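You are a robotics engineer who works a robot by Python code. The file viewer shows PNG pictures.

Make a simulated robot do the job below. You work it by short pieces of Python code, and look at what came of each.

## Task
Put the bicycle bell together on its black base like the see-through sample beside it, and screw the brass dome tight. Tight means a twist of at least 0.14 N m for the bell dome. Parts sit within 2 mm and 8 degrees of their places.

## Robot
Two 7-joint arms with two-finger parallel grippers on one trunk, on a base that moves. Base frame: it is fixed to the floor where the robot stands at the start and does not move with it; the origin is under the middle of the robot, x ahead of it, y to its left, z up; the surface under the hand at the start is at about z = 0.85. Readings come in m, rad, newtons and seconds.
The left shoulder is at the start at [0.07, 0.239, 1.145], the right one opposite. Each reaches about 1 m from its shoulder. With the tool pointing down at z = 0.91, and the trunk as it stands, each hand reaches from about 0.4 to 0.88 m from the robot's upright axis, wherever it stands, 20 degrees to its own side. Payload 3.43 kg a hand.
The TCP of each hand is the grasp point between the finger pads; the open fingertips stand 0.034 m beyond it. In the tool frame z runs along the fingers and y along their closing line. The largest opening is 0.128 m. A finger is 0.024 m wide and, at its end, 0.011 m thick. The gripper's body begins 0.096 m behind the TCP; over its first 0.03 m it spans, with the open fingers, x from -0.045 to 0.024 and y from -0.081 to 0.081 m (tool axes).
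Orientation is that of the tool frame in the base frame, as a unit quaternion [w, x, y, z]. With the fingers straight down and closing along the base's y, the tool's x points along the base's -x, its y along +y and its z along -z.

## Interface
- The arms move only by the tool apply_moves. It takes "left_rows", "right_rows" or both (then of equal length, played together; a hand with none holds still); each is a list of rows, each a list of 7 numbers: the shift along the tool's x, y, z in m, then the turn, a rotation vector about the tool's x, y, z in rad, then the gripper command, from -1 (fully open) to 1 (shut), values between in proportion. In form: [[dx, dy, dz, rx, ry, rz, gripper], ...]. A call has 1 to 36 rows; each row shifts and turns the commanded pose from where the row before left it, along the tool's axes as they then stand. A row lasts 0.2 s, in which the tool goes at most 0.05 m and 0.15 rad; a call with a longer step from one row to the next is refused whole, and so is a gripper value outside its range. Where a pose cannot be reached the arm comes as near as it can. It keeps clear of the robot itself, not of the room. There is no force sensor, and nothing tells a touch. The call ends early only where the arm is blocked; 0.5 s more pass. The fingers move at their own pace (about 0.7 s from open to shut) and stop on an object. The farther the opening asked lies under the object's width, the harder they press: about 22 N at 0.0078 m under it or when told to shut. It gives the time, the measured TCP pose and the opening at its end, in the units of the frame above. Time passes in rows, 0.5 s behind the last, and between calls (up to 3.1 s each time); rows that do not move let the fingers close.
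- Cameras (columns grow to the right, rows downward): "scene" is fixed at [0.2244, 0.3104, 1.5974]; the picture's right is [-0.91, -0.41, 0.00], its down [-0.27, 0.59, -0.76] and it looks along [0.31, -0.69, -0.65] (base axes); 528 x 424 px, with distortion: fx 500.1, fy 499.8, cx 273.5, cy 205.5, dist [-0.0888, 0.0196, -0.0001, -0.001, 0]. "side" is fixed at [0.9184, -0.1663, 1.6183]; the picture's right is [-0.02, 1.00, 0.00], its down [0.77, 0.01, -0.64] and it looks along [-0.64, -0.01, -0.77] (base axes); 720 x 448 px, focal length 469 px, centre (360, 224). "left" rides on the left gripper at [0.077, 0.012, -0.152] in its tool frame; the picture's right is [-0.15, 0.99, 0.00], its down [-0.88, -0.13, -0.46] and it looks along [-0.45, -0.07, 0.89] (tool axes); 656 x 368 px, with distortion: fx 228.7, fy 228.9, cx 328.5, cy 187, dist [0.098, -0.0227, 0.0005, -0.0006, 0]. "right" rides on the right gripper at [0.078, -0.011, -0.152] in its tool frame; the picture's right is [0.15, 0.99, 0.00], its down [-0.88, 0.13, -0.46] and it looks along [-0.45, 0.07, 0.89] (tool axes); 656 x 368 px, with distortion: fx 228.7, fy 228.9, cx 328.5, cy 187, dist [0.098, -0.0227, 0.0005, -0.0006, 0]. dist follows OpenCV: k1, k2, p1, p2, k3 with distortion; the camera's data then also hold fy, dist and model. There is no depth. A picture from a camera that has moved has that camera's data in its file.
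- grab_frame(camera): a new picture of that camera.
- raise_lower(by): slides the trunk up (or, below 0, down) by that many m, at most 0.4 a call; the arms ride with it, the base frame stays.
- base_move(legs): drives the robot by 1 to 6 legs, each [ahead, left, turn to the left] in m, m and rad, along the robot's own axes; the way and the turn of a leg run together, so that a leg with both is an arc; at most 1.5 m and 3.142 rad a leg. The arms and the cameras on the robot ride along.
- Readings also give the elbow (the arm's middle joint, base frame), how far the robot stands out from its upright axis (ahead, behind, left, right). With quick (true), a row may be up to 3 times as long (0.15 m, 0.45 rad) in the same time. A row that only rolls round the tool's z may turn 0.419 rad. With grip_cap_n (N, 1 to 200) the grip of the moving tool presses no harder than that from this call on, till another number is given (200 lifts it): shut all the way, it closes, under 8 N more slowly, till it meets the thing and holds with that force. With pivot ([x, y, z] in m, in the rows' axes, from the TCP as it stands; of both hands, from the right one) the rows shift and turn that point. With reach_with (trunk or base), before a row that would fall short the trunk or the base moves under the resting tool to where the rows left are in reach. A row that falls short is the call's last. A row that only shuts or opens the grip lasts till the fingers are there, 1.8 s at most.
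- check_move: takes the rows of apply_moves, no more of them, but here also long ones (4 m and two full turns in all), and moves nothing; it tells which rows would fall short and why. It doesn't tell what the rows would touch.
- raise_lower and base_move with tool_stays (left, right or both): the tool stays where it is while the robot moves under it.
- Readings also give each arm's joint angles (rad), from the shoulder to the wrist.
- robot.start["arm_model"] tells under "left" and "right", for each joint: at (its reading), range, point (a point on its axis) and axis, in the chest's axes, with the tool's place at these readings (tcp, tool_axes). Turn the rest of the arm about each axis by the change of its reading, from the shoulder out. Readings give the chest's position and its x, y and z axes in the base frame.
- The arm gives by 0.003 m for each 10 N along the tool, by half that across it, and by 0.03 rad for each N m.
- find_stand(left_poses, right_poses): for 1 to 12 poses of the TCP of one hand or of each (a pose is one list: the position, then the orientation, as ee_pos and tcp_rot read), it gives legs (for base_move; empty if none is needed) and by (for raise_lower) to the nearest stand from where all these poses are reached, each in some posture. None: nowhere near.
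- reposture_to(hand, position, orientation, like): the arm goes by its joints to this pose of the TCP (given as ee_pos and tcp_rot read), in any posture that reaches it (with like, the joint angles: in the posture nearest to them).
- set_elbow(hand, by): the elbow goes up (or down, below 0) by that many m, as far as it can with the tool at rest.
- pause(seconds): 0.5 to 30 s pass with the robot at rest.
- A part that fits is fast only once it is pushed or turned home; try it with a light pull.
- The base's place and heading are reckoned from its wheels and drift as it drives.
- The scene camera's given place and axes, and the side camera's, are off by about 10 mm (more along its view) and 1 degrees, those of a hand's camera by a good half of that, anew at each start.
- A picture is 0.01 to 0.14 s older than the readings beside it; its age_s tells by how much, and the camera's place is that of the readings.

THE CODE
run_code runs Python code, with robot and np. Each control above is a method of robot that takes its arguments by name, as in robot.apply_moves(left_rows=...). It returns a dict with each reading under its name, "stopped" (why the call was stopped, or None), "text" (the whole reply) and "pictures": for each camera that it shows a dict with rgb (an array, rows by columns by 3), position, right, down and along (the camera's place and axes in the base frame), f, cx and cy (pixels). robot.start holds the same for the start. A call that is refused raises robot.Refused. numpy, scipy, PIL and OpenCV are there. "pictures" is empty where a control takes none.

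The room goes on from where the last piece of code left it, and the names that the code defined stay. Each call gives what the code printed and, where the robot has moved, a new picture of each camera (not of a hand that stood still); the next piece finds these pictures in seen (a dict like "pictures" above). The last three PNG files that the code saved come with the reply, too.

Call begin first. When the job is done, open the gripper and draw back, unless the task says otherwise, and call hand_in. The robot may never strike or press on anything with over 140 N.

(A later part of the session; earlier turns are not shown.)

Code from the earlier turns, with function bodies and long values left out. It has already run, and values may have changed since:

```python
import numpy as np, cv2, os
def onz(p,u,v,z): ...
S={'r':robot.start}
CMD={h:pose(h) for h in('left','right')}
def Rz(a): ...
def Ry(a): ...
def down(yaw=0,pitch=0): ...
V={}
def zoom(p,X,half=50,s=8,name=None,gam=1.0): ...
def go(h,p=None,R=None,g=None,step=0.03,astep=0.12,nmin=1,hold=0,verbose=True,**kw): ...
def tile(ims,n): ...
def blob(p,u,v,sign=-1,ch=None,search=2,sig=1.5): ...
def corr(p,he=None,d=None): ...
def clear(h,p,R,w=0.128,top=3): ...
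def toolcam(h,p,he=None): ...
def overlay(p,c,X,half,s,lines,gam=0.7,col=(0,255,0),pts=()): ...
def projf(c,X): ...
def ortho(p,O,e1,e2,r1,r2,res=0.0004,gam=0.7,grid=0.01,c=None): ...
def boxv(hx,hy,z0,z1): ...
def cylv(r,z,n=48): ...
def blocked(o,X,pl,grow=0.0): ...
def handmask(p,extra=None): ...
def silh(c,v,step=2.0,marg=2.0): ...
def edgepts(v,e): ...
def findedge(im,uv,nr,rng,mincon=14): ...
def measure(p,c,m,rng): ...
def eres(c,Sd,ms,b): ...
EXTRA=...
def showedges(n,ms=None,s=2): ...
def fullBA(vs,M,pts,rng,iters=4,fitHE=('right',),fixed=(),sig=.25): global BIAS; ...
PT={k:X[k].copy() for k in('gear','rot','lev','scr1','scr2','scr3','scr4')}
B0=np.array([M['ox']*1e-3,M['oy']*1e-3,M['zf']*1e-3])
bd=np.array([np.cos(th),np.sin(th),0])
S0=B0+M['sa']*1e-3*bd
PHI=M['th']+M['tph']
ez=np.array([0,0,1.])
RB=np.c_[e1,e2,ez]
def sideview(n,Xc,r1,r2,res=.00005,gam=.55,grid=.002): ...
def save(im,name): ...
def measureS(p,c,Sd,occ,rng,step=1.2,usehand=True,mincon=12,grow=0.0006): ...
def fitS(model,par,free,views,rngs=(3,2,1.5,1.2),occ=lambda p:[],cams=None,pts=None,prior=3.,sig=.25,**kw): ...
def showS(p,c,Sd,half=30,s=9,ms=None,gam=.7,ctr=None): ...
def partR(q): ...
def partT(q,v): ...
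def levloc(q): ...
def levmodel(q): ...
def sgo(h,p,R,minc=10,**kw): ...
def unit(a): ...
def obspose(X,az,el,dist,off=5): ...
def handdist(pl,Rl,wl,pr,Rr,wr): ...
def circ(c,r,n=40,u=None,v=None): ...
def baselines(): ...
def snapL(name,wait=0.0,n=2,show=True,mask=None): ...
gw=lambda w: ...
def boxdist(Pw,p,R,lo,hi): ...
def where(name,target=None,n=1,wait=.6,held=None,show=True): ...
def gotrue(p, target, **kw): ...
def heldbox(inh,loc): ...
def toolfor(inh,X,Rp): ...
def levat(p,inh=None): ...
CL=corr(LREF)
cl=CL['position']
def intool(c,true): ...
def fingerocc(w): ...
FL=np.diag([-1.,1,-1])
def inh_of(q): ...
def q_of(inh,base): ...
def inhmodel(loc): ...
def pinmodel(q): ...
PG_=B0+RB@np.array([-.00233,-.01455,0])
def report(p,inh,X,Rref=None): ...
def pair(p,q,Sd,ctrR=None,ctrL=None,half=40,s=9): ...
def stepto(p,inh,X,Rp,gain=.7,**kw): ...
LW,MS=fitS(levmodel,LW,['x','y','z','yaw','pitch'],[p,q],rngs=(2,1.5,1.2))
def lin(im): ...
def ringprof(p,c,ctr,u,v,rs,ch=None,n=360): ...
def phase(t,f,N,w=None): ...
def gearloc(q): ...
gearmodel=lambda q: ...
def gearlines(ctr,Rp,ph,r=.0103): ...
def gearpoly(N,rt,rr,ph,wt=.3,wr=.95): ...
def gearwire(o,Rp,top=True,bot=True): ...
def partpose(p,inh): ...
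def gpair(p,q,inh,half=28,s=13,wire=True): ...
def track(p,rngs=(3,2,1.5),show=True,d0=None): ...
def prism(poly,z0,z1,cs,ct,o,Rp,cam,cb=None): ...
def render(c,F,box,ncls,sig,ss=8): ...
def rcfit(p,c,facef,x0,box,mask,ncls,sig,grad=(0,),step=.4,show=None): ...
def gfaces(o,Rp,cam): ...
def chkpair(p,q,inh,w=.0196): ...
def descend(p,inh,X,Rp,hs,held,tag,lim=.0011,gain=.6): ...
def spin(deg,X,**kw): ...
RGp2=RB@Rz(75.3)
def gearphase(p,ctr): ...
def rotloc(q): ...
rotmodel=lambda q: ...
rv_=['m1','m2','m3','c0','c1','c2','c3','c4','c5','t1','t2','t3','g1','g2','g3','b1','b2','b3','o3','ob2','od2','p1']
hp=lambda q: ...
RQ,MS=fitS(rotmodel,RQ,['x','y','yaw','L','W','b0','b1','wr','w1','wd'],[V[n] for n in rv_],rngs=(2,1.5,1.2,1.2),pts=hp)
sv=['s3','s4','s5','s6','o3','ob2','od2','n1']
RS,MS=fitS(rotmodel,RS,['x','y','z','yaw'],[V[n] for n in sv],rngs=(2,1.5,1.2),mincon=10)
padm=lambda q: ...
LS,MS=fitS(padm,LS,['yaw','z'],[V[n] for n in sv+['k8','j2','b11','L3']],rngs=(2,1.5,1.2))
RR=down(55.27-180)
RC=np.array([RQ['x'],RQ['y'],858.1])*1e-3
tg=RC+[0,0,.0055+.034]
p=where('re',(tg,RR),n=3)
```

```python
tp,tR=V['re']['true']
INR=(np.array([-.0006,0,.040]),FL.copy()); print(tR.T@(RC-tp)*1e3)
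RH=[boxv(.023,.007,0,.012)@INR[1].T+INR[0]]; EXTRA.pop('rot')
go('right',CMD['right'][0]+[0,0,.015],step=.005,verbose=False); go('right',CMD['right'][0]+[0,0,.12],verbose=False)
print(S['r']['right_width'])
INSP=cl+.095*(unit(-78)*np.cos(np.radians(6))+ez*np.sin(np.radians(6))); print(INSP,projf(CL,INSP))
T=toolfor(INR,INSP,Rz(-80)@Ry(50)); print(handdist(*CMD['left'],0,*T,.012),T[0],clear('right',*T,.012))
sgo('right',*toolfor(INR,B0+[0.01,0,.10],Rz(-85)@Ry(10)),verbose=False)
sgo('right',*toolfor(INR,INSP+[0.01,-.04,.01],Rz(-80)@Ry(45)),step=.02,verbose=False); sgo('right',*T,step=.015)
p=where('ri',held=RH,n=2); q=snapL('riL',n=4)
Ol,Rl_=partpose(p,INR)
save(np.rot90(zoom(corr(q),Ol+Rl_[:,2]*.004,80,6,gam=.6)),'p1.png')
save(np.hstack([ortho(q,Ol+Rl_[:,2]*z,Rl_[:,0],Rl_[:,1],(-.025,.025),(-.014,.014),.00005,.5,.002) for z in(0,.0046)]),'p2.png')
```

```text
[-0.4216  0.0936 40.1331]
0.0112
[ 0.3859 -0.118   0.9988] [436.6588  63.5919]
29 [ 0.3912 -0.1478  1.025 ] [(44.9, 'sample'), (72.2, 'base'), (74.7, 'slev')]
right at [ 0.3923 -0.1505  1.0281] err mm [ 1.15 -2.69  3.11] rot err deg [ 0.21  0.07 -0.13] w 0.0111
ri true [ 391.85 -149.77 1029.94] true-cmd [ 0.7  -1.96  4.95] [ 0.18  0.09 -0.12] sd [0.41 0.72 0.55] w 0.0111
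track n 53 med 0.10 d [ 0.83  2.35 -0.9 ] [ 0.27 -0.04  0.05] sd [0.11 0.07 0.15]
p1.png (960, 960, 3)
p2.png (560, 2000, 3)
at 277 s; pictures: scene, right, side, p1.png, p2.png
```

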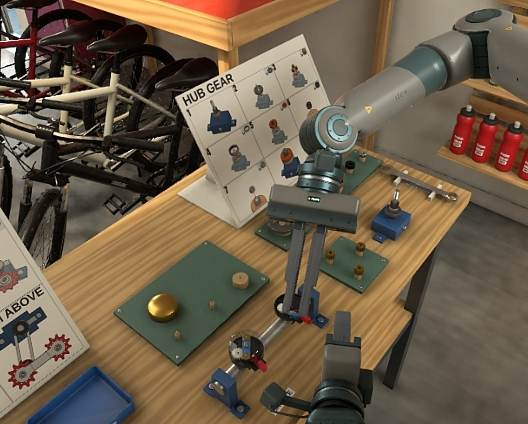

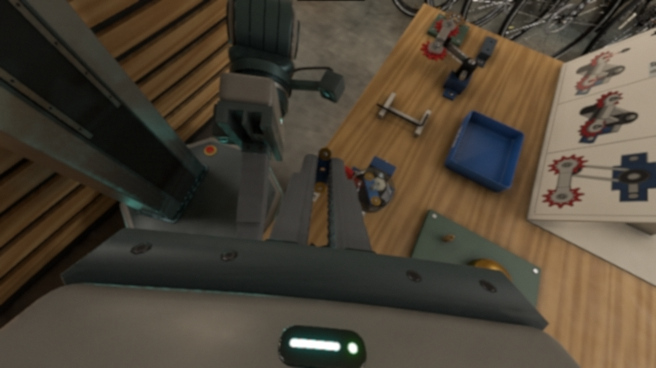

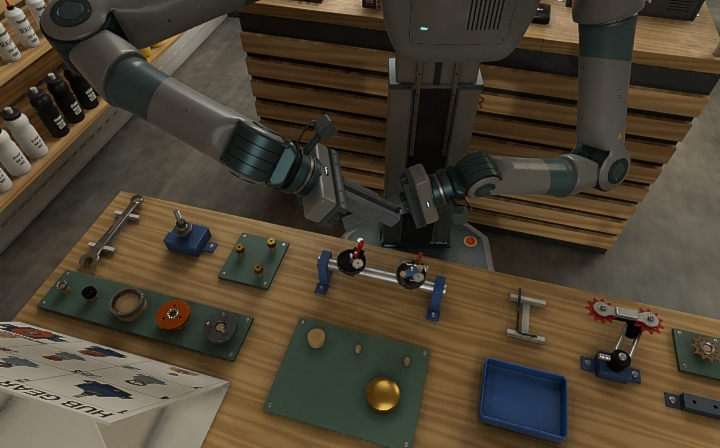

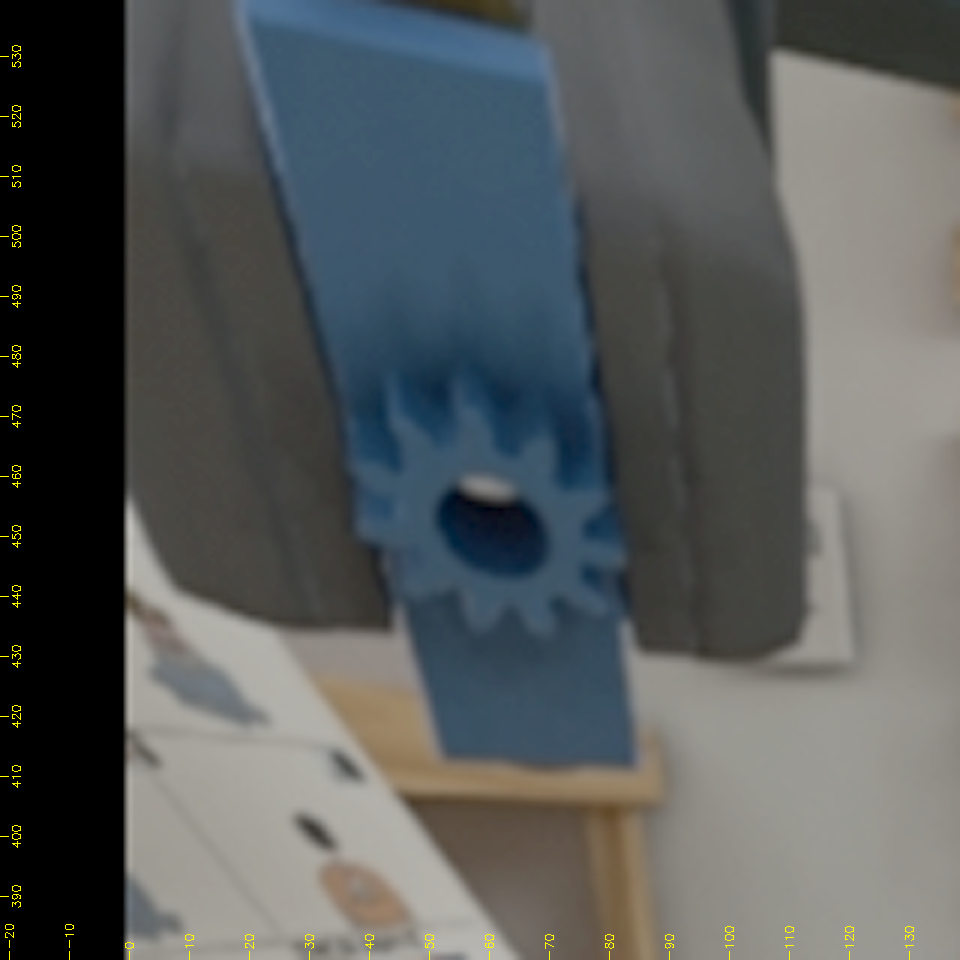

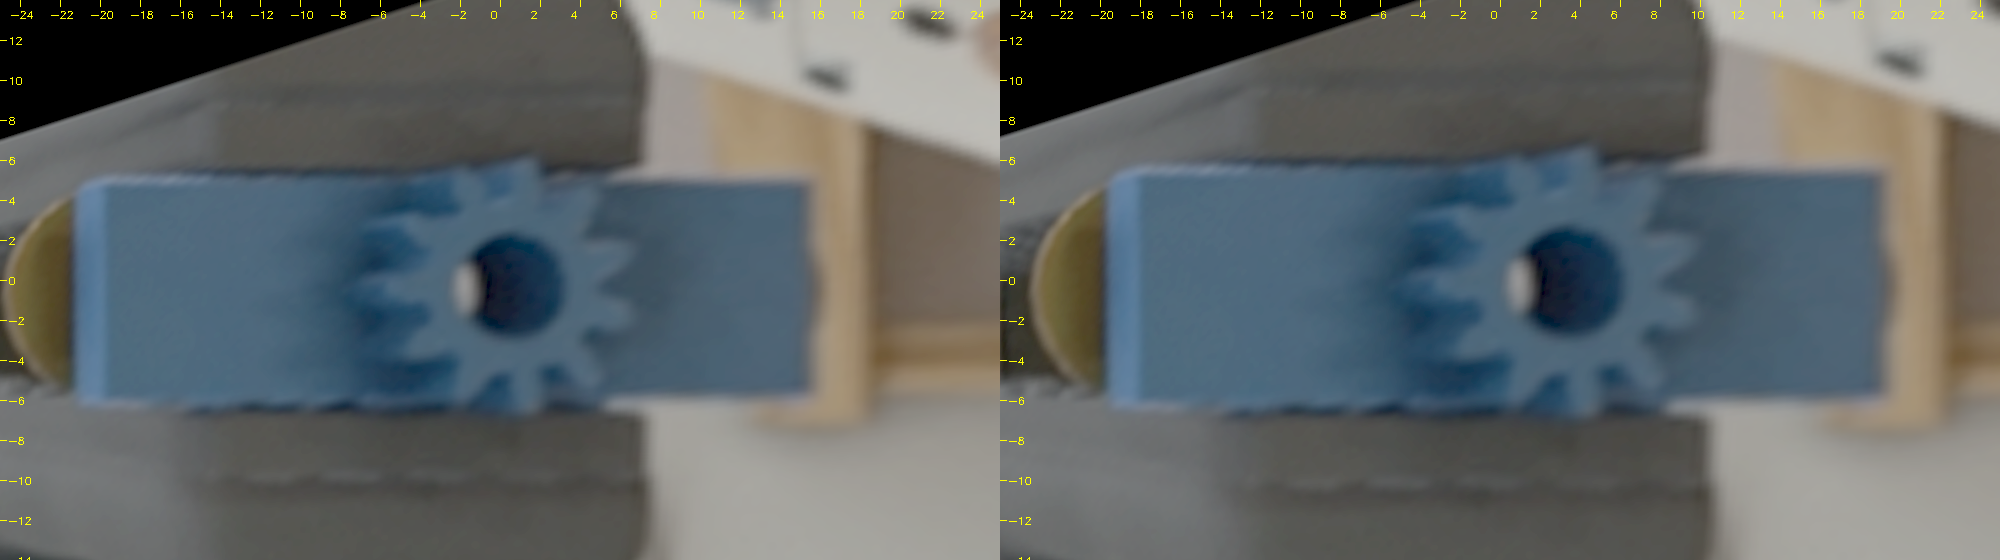

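```python
RRp=RB@Rz(139.5)
sgo('right',*toolfor(INR,B0+[0.02,0,.10],Rz(-85)@Ry(20)),step=.02,verbose=False)
prs=[];ims=[]
for i,(X_,Rp) in enumerate(((B0+[-.02,0,.058],Rz(-165)),(B0+[-.02,0,.04],Rz(-165)),(B0+[-.015,0,.058],RRp),(B0+[-.005,0,.036],RRp))):
    T=toolfor(INR,X_,Rp); print(handdist(*CMD['left'],0,*T,.012)); go('right',T[0]-[.0003,-.0005,.0027],T[1],step=.015,verbose=False); p=where(f'rn{i}',held=RH,n=3); q=snapL(f'rn{i}L',n=4,show=False); prs.append((p,q))
def rotloc2(q):
    d=rotloc(q); d['pin']=np.vstack([cylv(q['pr'],0,24),cylv(q['pr'],q['b0'],24)]); return d
RHq=q_of(INR,{**RQ,'pr':6.1,'L':18.8})
views=[a for pr in prs for a in pr]; cams=[c for p,q in prs for c in(toolcam('right',p),intool(corr(q),p['true']))]
RHq,MS=fitS(inhmodel(rotloc2),RHq,['x','y','z','yaw','pitch','roll','L','b0','pr'],views,rngs=(2,1.5,1.2),occ=lambda p:fingerocc(.0115),cams=cams,usehand=False,prior=dict(roll=1.,yaw=1.))
save(tile([showS(v,c,inhmodel(rotloc2)(RHq),42,5,ms,.55) if v['cam']=='right' else np.rot90(showS(v,c,inhmodel(rotloc2)(RHq),42,5,ms,.55)) for v,c,ms in [list(zip(views,cams,MS))[i] for i in(0,2,4,6,1,3,5,7)]],4),'p1.png')
```

```text
58
rn0 true [ 404.78 -197.61 1018.72] true-cmd [ 1.22 -0.51  3.59] [-0.19  0.29 -0.01] sd [0.12 0.13 0.27] w 0.0111
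50
rn1 true [ 404.46 -198.44 1000.81] true-cmd [ 0.91 -1.35  3.68] [-0.23  0.31 -0.  ] sd [0.09 0.11 0.27] w 0.0111
60
rn2 true [ 409.53 -198.09 1017.45] true-cmd [ 1.81 -1.39  2.33] [-0.09  0.37 -0.13] sd [0.1  0.13 0.2 ] w 0.0111
57
rn3 true [ 419.3  -197.37  995.32] true-cmd [ 1.57 -0.67  2.19] [-0.13  0.39 -0.13] sd [0.1  0.11 0.16] w 0.0111
n 169 med 0.188 x=-0.76(0.05) y=-0.05(0.08) z=39.40(0.03) yaw=0.54(0.26) pitch=0.31(0.10) roll=-0.36(0.40) L=19.91(0.09) b0=5.22(0.07) pr=7.28(0.08)
p1.png (840, 1680, 3)
at 289 s; pictures: scene, right, side, p1.png
```

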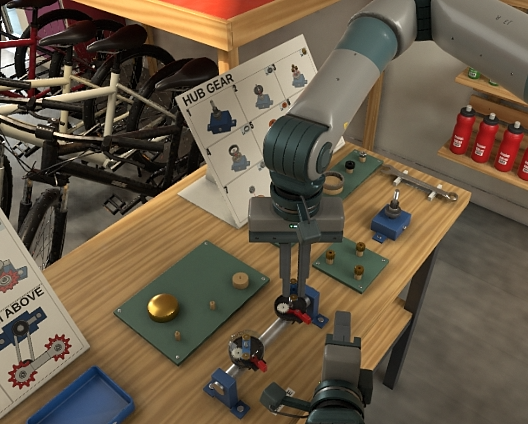

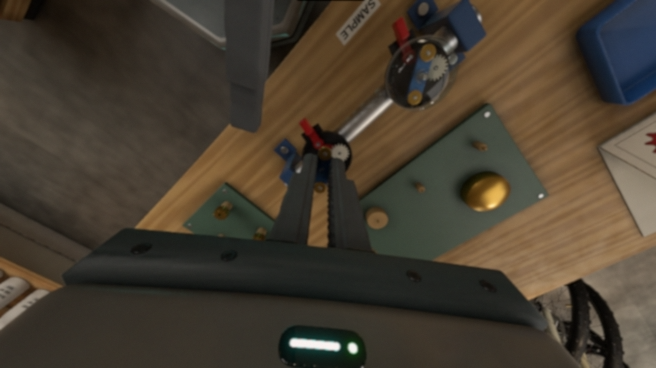

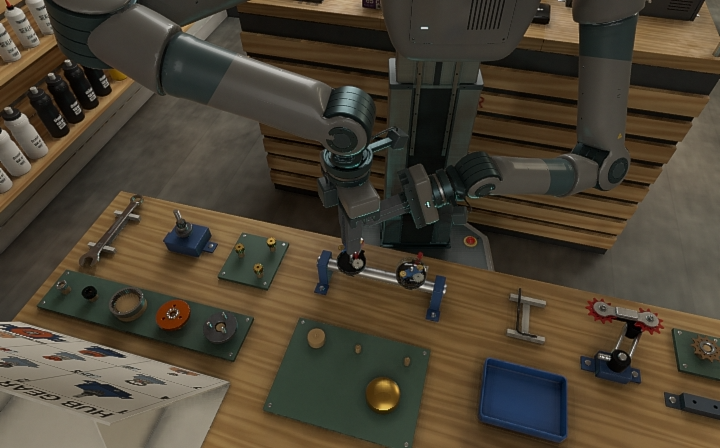

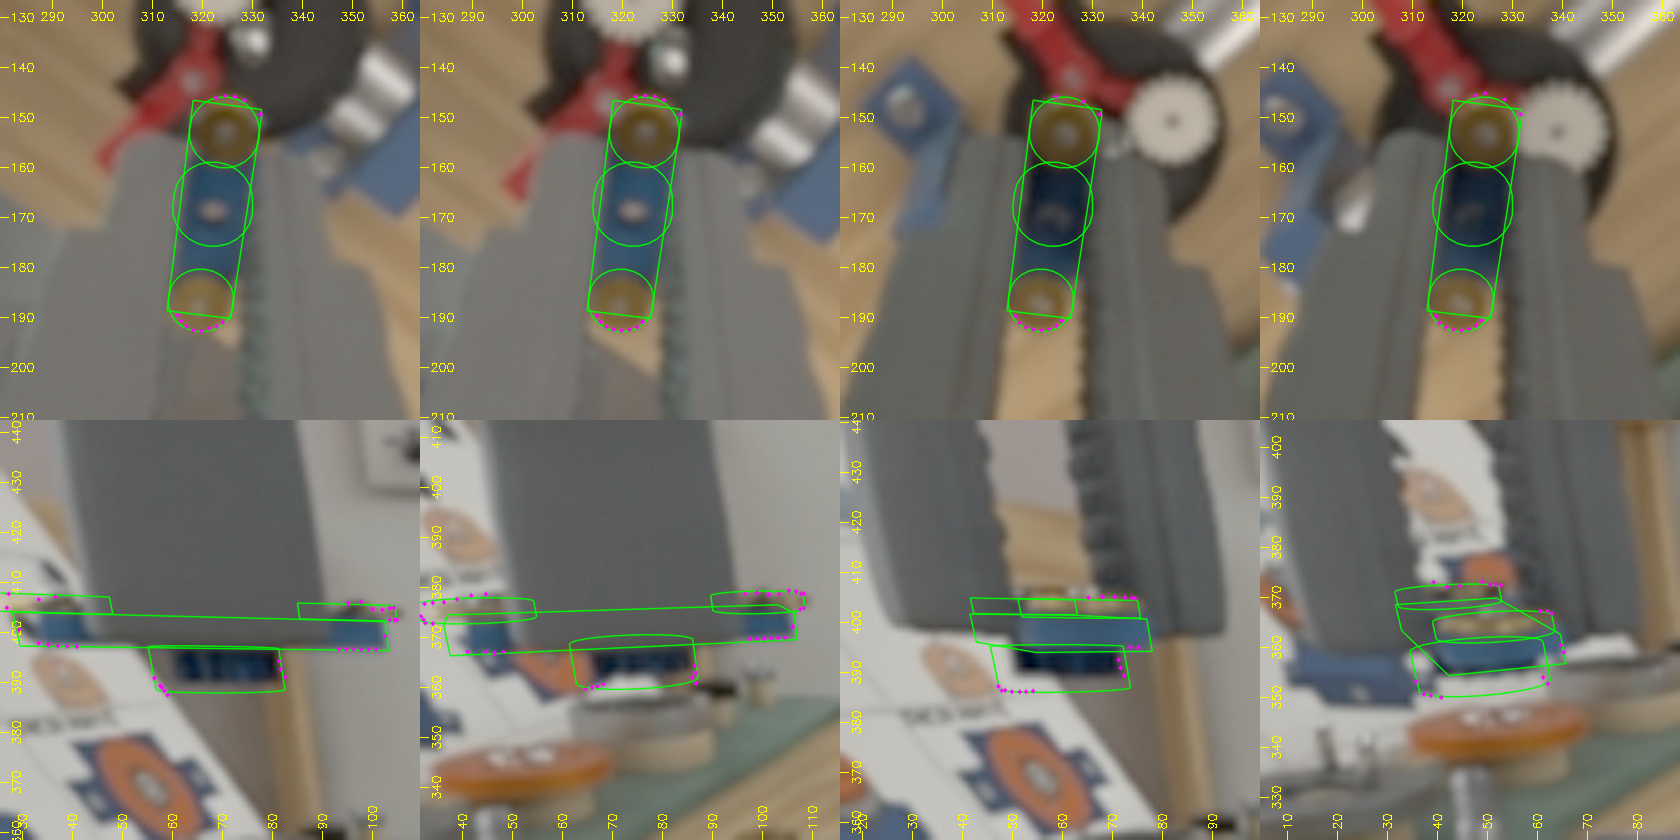

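```python
def rotloc2(q):
    d=rotloc(q); d['pin']=np.vstack([cylv(q['pr'],q['pb'],24),cylv(q['pr'],q['b0'],24)]); return d
RHq.update(pr=6.0,pb=1.3,L=19.6,yaw=0.,roll=0.)
RHq,MS=fitS(inhmodel(rotloc2),RHq,['x','y','z','pitch','L','b0','pb'],views,rngs=(1.5,1.2,1.),occ=lambda p:fingerocc(.0115),cams=cams,usehand=False)
save(tile([np.rot90(showS(v,c,inhmodel(rotloc2)(RHq),42,10,ms,.55))[230:600] for v,c,ms in [list(zip(views,cams,MS))[i] for i in(1,3,5,7)]],2),'p1.png')
for n in('rn0','rn1'):
    b=blob(V[n],322,168.5,1,0,sig=1.6); print(b[0],onz(toolcam('right',V[n]),*b[0],(RHq['z']-(8.85+RHq['pb'])/2)*1e-3)*1e3)
```

```text
n 151 med 0.161 x=-0.71(0.05) y=-0.07(0.07) z=39.32(0.04) pitch=0.31(0.09) L=19.96(0.09) b0=5.16(0.06) pb=0.69(0.07)
p1.png (740, 1680, 3)
[322.2557 168.5793] [-1.0171  0.1939 34.5476]
[322.1835 168.6305] [-1.077   0.1353 34.5476]
at 289 s; pictures: p1.png
```

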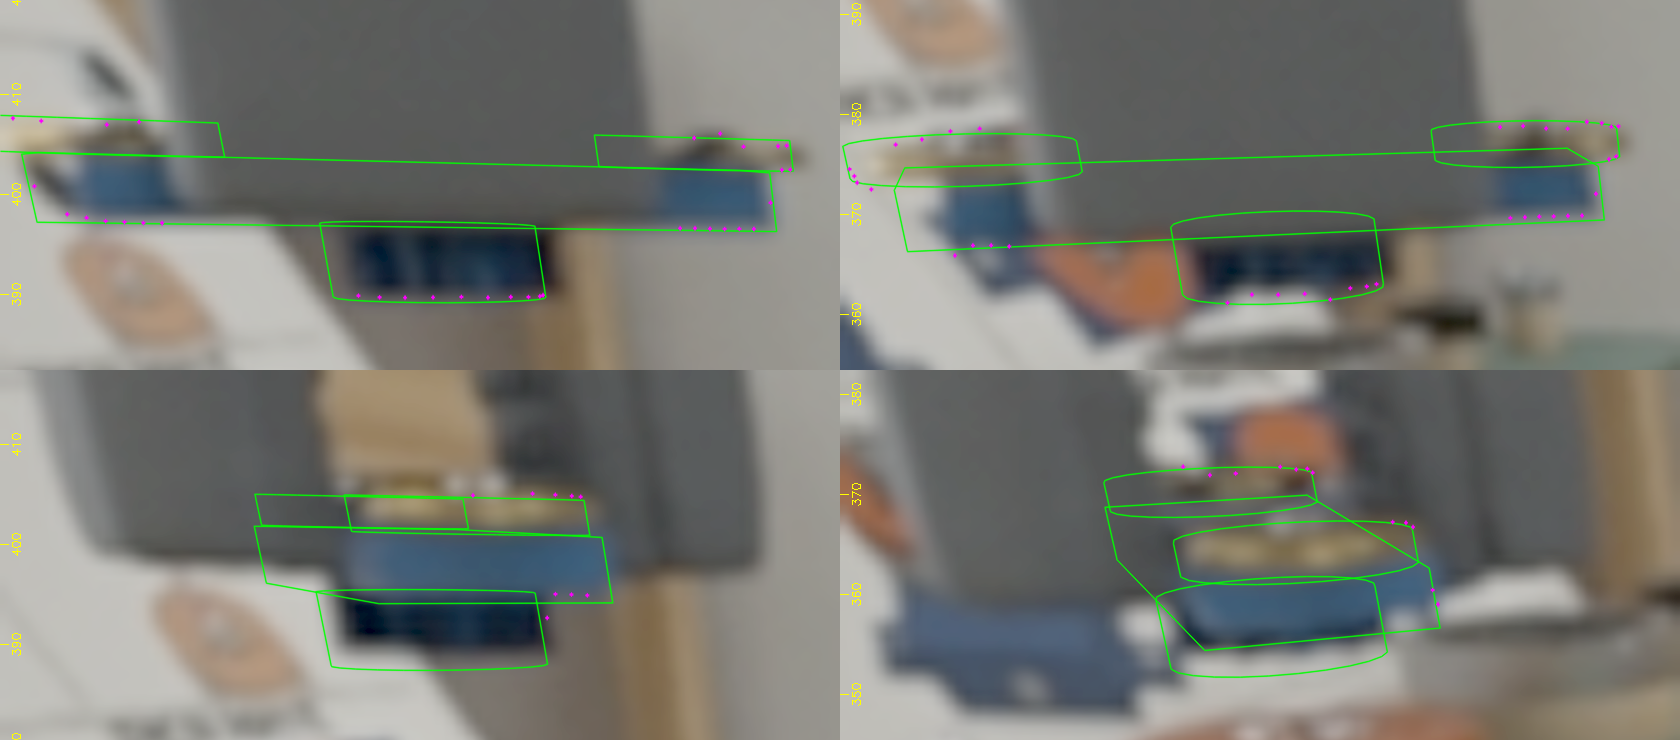

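```python
RHq.update(x=-.85,y=0.,z=39.3,pitch=.2)
INR=inh_of(RHq)
T=toolfor(INR,B0+[0,0,.0275],RRp); p=prs[-1][0]; gotrue(p,(T[0]+[0,0,.003],T[1]),step=.004); p=where('ro0',held=RH,n=2); report(p,INR,B0,RRp)
gotrue(p,T,step=.002); p=where('ro1',held=RH,n=3); report(p,INR,B0,RRp); q=snapL('ro1L',n=5)
def rotat(p): o,Rp=partpose(p,INR); return {k:v*1e-3@Rp.T+o for k,v in rotloc2(RHq).items()}
def hulls(c,Sd):
    L=[]
    for v in Sd.values():
        h=cv2.convexHull(projf(c,v).astype(np.float32))[:,0]; L.append(np.vstack([h,h[:1]]))
    return L
postS={'post':np.vstack([cylv(.0024,z,24) for z in(.0045,.0238)])+B0}
def rpair(p,q,half=28,s=13):
    o,Rp=partpose(p,INR); cq=corr(q)
    a=np.hstack([overlay(p,corr(p),o+[0,0,.008],half,s,[circ(o+[0,0,.0088],.0026),circ(B0+[0,0,.0238],.0024)]+gearwire(PG_+[0,0,.0002],RGp2,True,False),.5),np.rot90(overlay(q,cq,o,half,s,hulls(cq,{**rotat(p),**postS}),.55))])
    b=np.hstack([overlay(p,corr(p),o+[0,0,.008],half,s,[],.5),np.rot90(overlay(q,cq,o,half,s,[],.55))])
    return np.vstack([a,b])
save(rpair(p,q),'p1.png'); save(np.vstack([showedges('ro1',s=2)[:520],showedges('ro1L',s=2)[:420]]),'p2.png')
```

```text
ro0 true [ 422.37 -197.42  990.05] true-cmd [ 1.06 -1.24  2.62] [0.14 0.43 0.18] sd [0.09 0.11 0.17] w 0.0111
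   part rel. seat (bell axes) mm [ 0.32  0.57 30.92] ang [0.31 0.27 0.08]
ro1 true [ 422.17 -196.95  985.89] true-cmd [ 0.36 -1.33  1.88] [0.09 0.34 0.01] sd [0.08 0.11 0.16] w 0.0111
   part rel. seat (bell axes) mm [ 0.53  0.4  26.77] ang [-0.17 -0.09  0.06]
track n 52 med 0.08 d [ 0.87  2.52 -0.87] [ 0.26 -0.05  0.05] sd [0.11 0.07 0.14]
p1.png (1456, 1456, 3)
p2.png (940, 1312, 3)
at 292 s; pictures: scene, right, side, p1.png, p2.png
```

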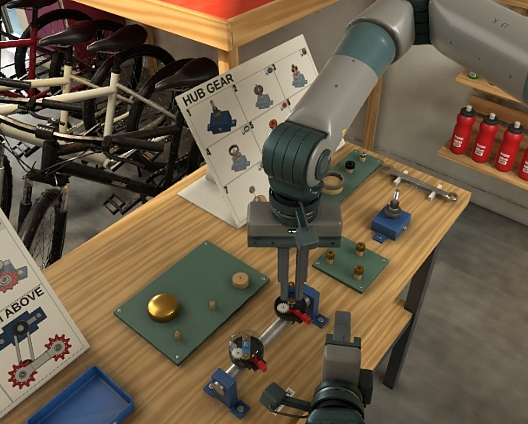

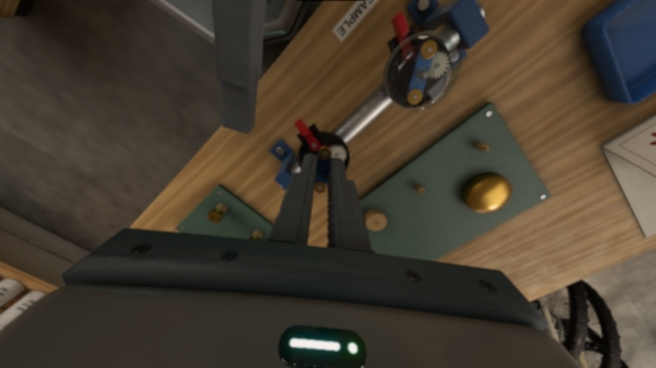

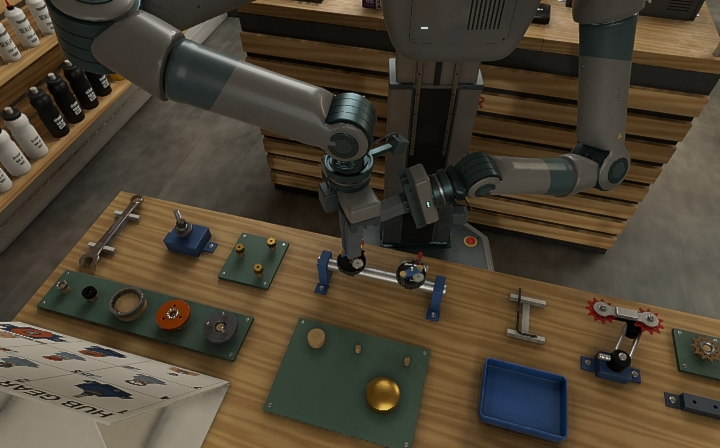

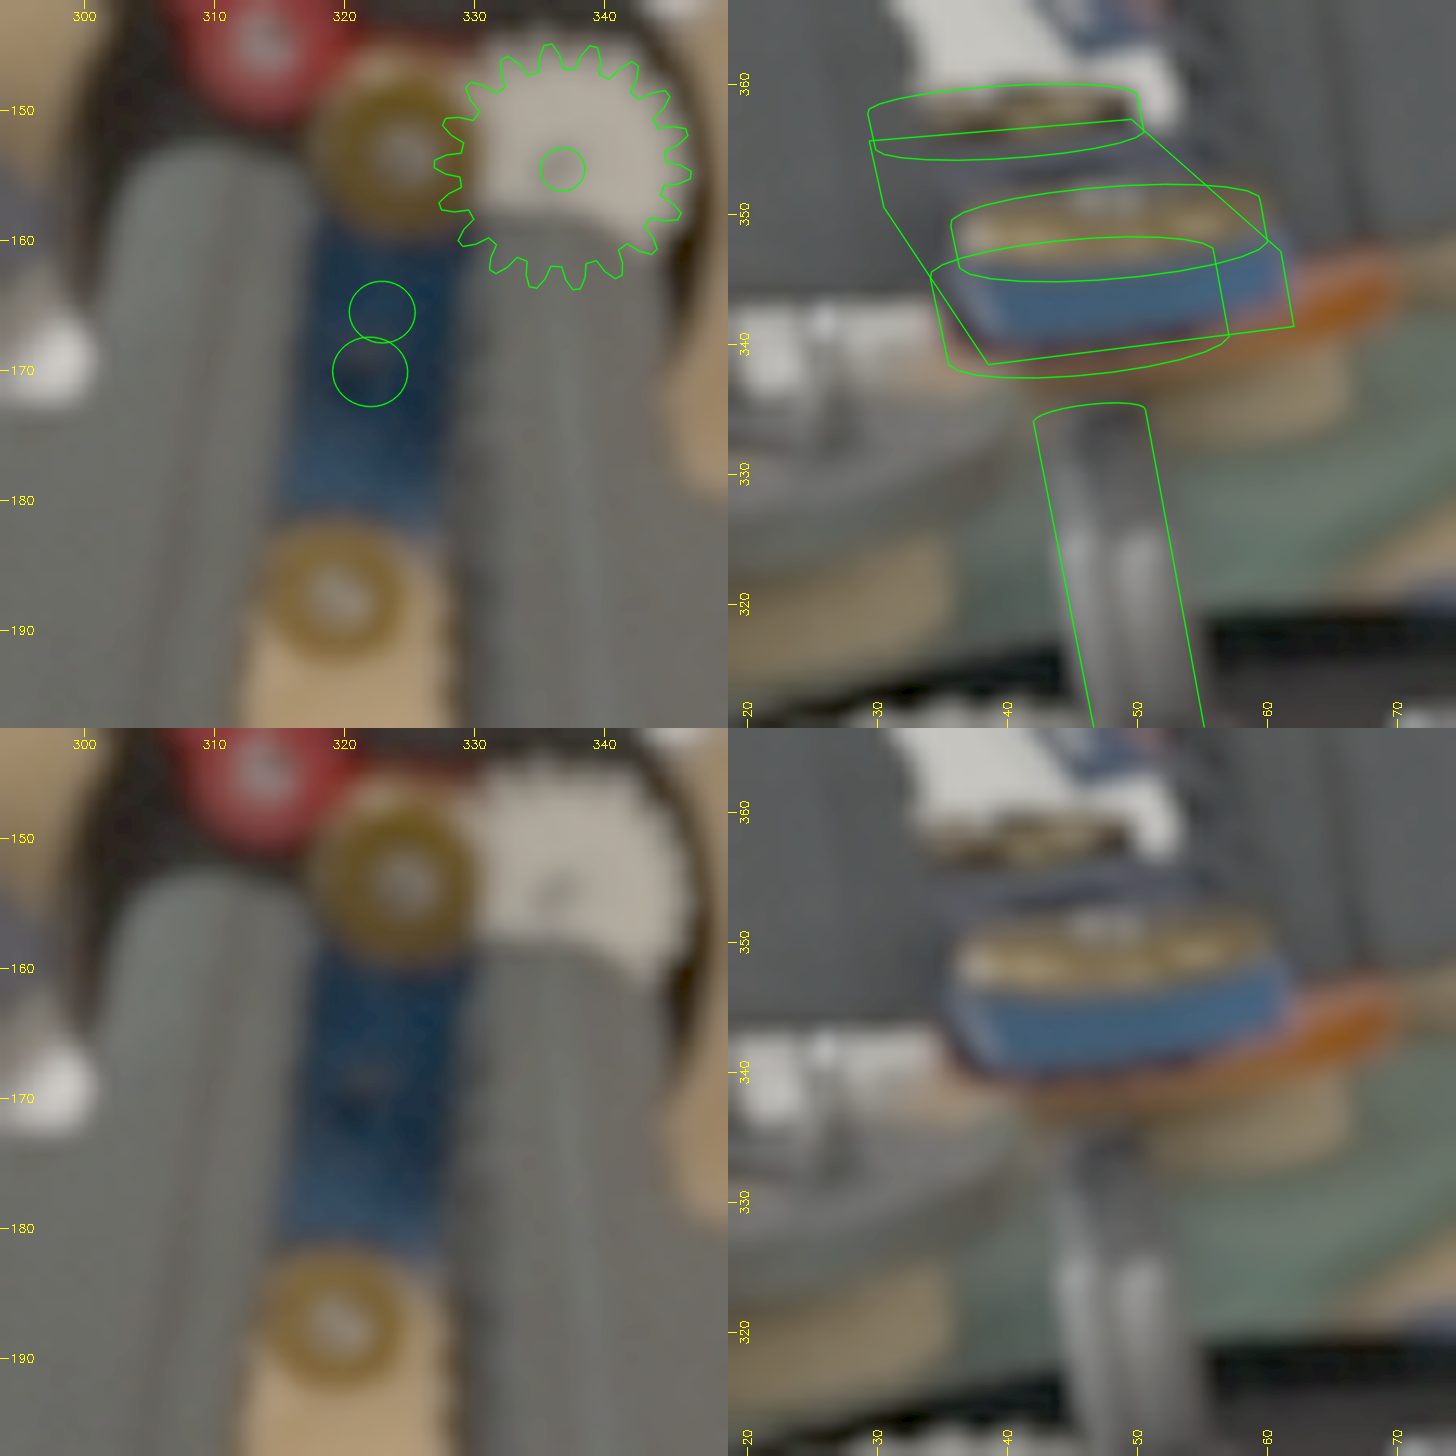

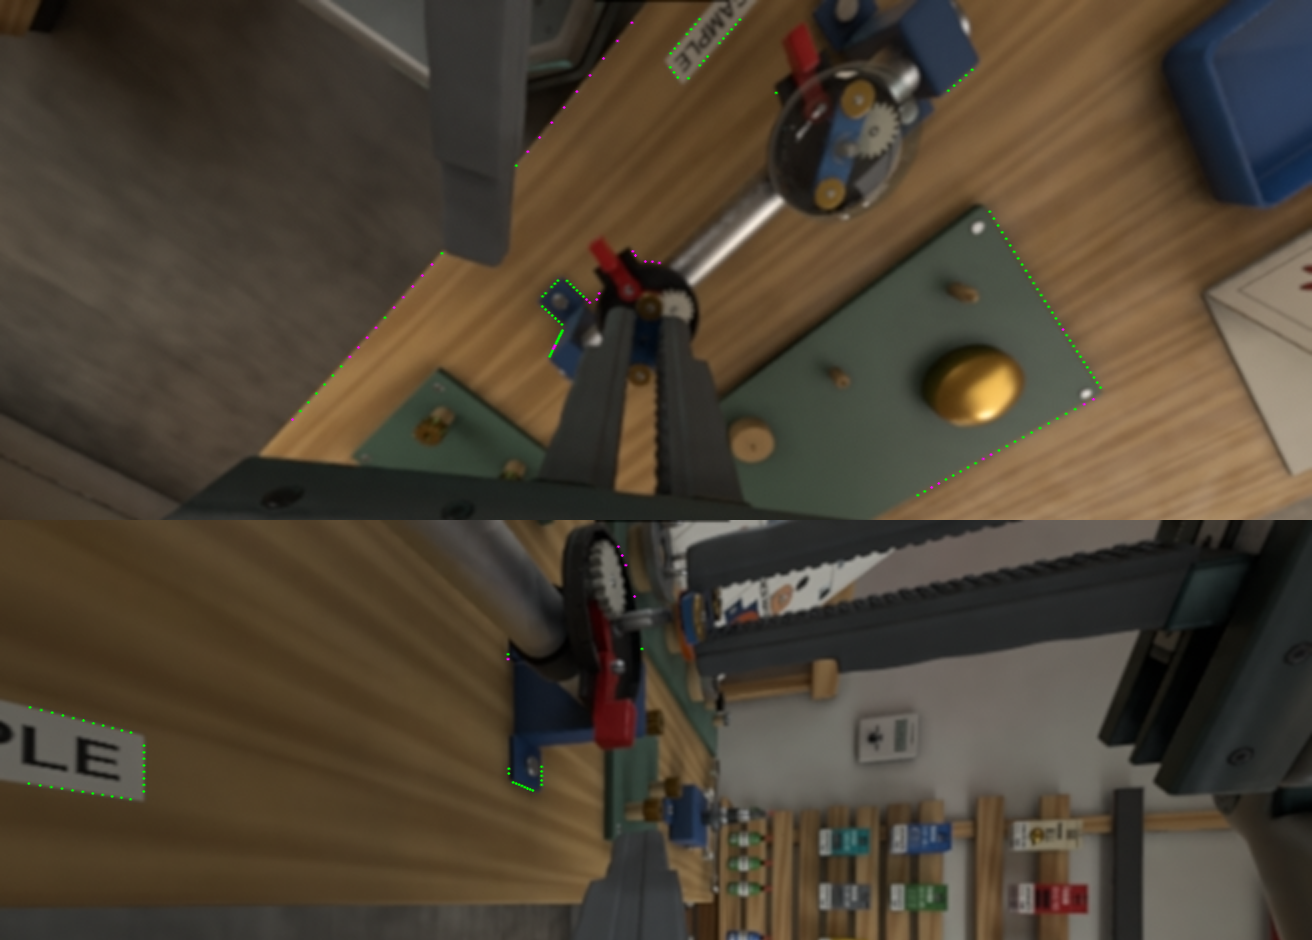

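```python
XP=B0+unit(18)*.00012
stepto(p,INR,XP+[0,0,.0258],RRp,gain=.9,step=.001); p=where('rp',held=RH,n=2); report(p,INR,XP,RRp)
p=descend(p,INR,XP,RRp,(.0245,.023,.0215,.02),RH,'rq')
q=snapL('rqL',n=4,show=False); save(rpair(p,q),'p1.png')
```

```text
rp true [ 423.22 -196.82  984.88] true-cmd [ 0.73 -1.36  1.84] [0.06 0.31 0.01] sd [0.08 0.11 0.16] w 0.0111
   part rel. seat (bell axes) mm [-0.31 -0.07 25.76] ang [-0.17 -0.13  0.07]
rq0 true [ 422.95 -197.18  983.83] true-cmd [ 0.65 -1.77  2.05] [0.07 0.34 0.01] sd [0.08 0.1  0.16] w 0.0111
   part rel. seat (bell axes) mm [-0.21  0.37 24.71] ang [-0.16 -0.11  0.06]
rq1 true [ 422.7  -196.76  981.97] true-cmd [ 0.41 -1.59  1.9 ] [0.08 0.33 0.  ] sd [0.07 0.1  0.16] w 0.0111
   part rel. seat (bell axes) mm [ 0.2   0.08 22.84] ang [-0.17 -0.1   0.07]
rq2 true [ 423.3  -196.67  981.12] true-cmd [ 0.88 -1.5   2.39] [0.08 0.34 0.01] sd [0.07 0.1  0.16] w 0.0111
   part rel. seat (bell axes) mm [-0.3  -0.24 22.  ] ang [-0.17 -0.1   0.05]
rq3 true [ 423.29 -196.55  979.13] true-cmd [ 1.1  -1.33  2.4 ] [ 0.05  0.42 -0.01] sd [0.07 0.1  0.15] w 0.0111
   part rel. seat (bell axes) mm [-0.21 -0.31 20.01] ang [-0.18 -0.1  -0.03]
p1.png (1456, 1456, 3)
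at 299 s; pictures: scene, right, side, p1.png
```

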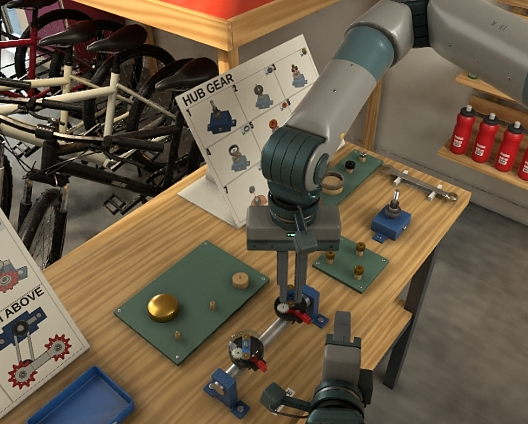

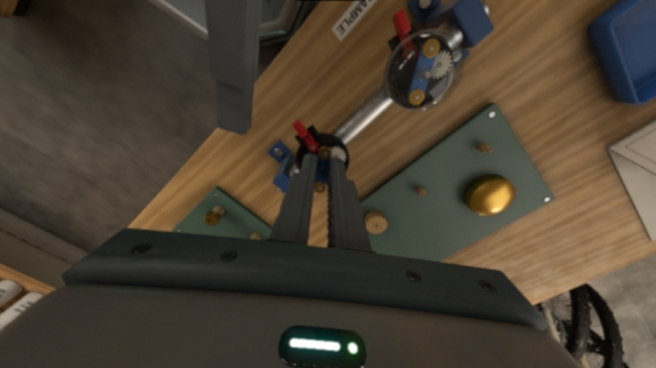

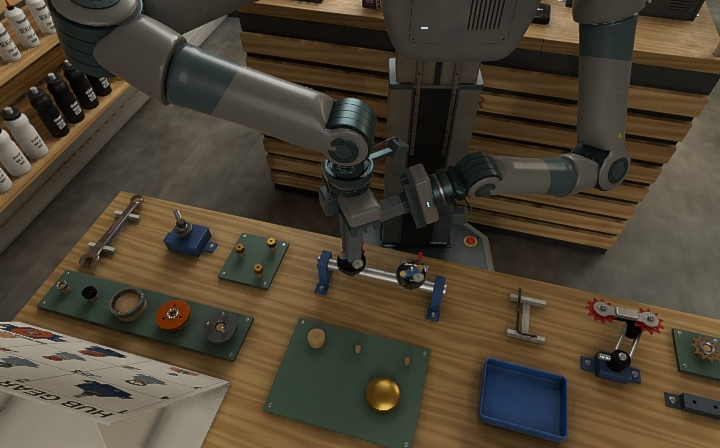

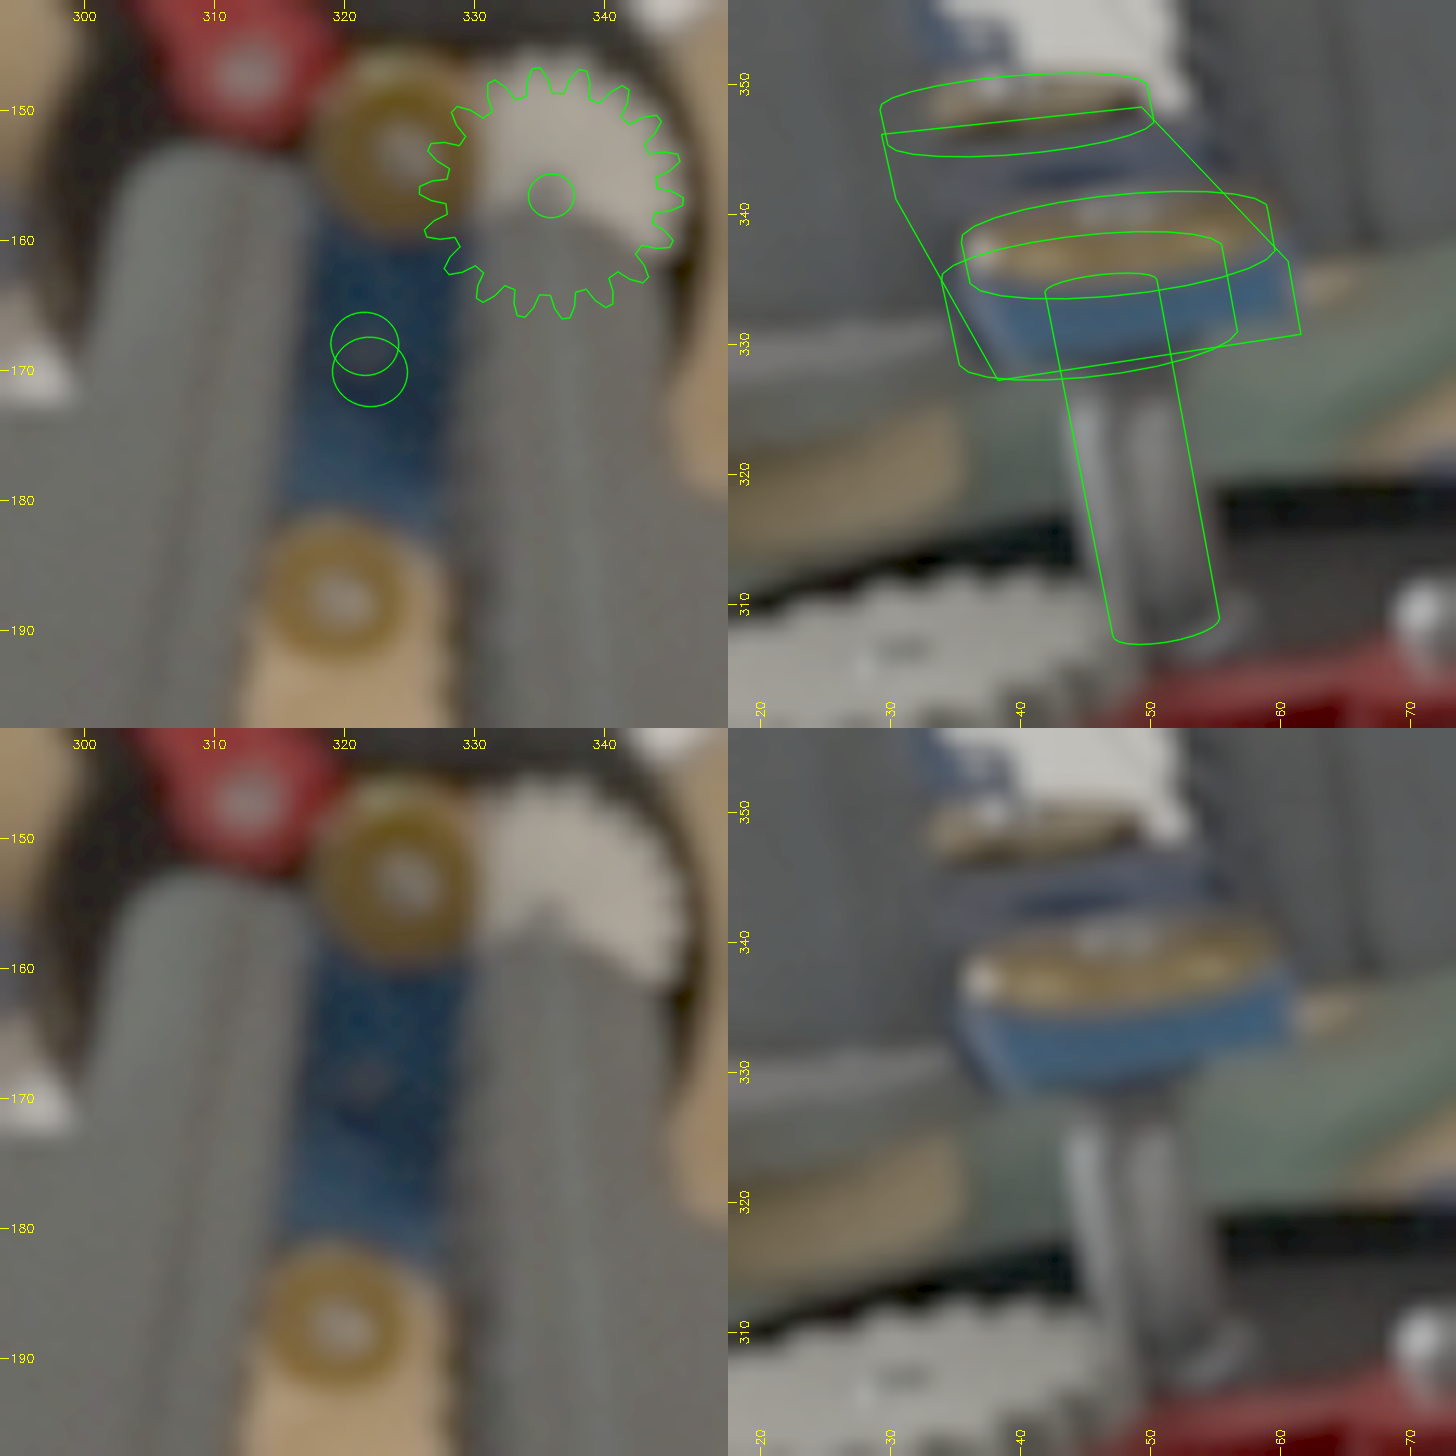

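```python
p=descend(p,INR,XP,RRp,(.018,.016,.0135,.011,.009,.0075,.0062),RH,'rr',gain=.4)
q=snapL('rqL',n=4,show=False); save(rpair(p,q),'p1.png')
```

```text
rr0 true [ 422.91 -196.99  977.45] true-cmd [ 0.85 -1.69  2.73] [0.07 0.34 0.01] sd [0.07 0.09 0.16] w 0.0111
   part rel. seat (bell axes) mm [-0.09  0.22 18.33] ang [-0.17 -0.11  0.05]
rr1 true [ 422.57 -196.46  974.46] true-cmd [ 0.51 -1.26  2.07] [ 0.07  0.34 -0.  ] sd [0.07 0.09 0.15] w 0.0111
   part rel. seat (bell axes) mm [ 0.44 -0.12 15.34] ang [-0.18 -0.11  0.06]
rr2 true [ 423.03 -196.49  972.33] true-cmd [ 0.83 -1.16  1.78] [ 0.06  0.42 -0.  ] sd [0.07 0.09 0.15] w 0.0111
   part rel. seat (bell axes) mm [ 0.06 -0.26 13.21] ang [-0.18 -0.08 -0.02]
rr3 true [ 422.72 -196.79  970.7 ] true-cmd [ 0.54 -1.36  2.36] [0.08 0.33 0.  ] sd [0.07 0.09 0.16] w 0.0111
   part rel. seat (bell axes) mm [ 0.16  0.11 11.58] ang [-0.17 -0.1   0.07]
rr4 true [ 423.04 -196.68  967.62] true-cmd [ 0.78 -1.26  1.86] [ 0.09  0.44 -0.01] sd [0.07 0.09 0.15] w 0.0111
   part rel. seat (bell axes) mm [-0.01 -0.11  8.49] ang [-0.18 -0.05 -0.03]
rr5 true [ 422.8  -196.89  966.64] true-cmd [ 0.56 -1.44  1.87] [ 0.12  0.33 -0.  ] sd [0.06 0.09 0.15] w 0.0111
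   part rel. seat (bell axes) mm [0.06 0.14 7.52] ang [-0.18 -0.06  0.09]
rr6 true [ 422.63 -196.85  965.62] true-cmd [ 0.34 -1.43  2.17] [ 0.13  0.31 -0.  ] sd [0.06 0.08 0.15] w 0.0111
   part rel. seat (bell axes) mm [0.22 0.16 6.5 ] ang [-0.18 -0.07  0.11]
p1.png (1456, 1456, 3)
at 308 s; pictures: scene, right, side, p1.png
```

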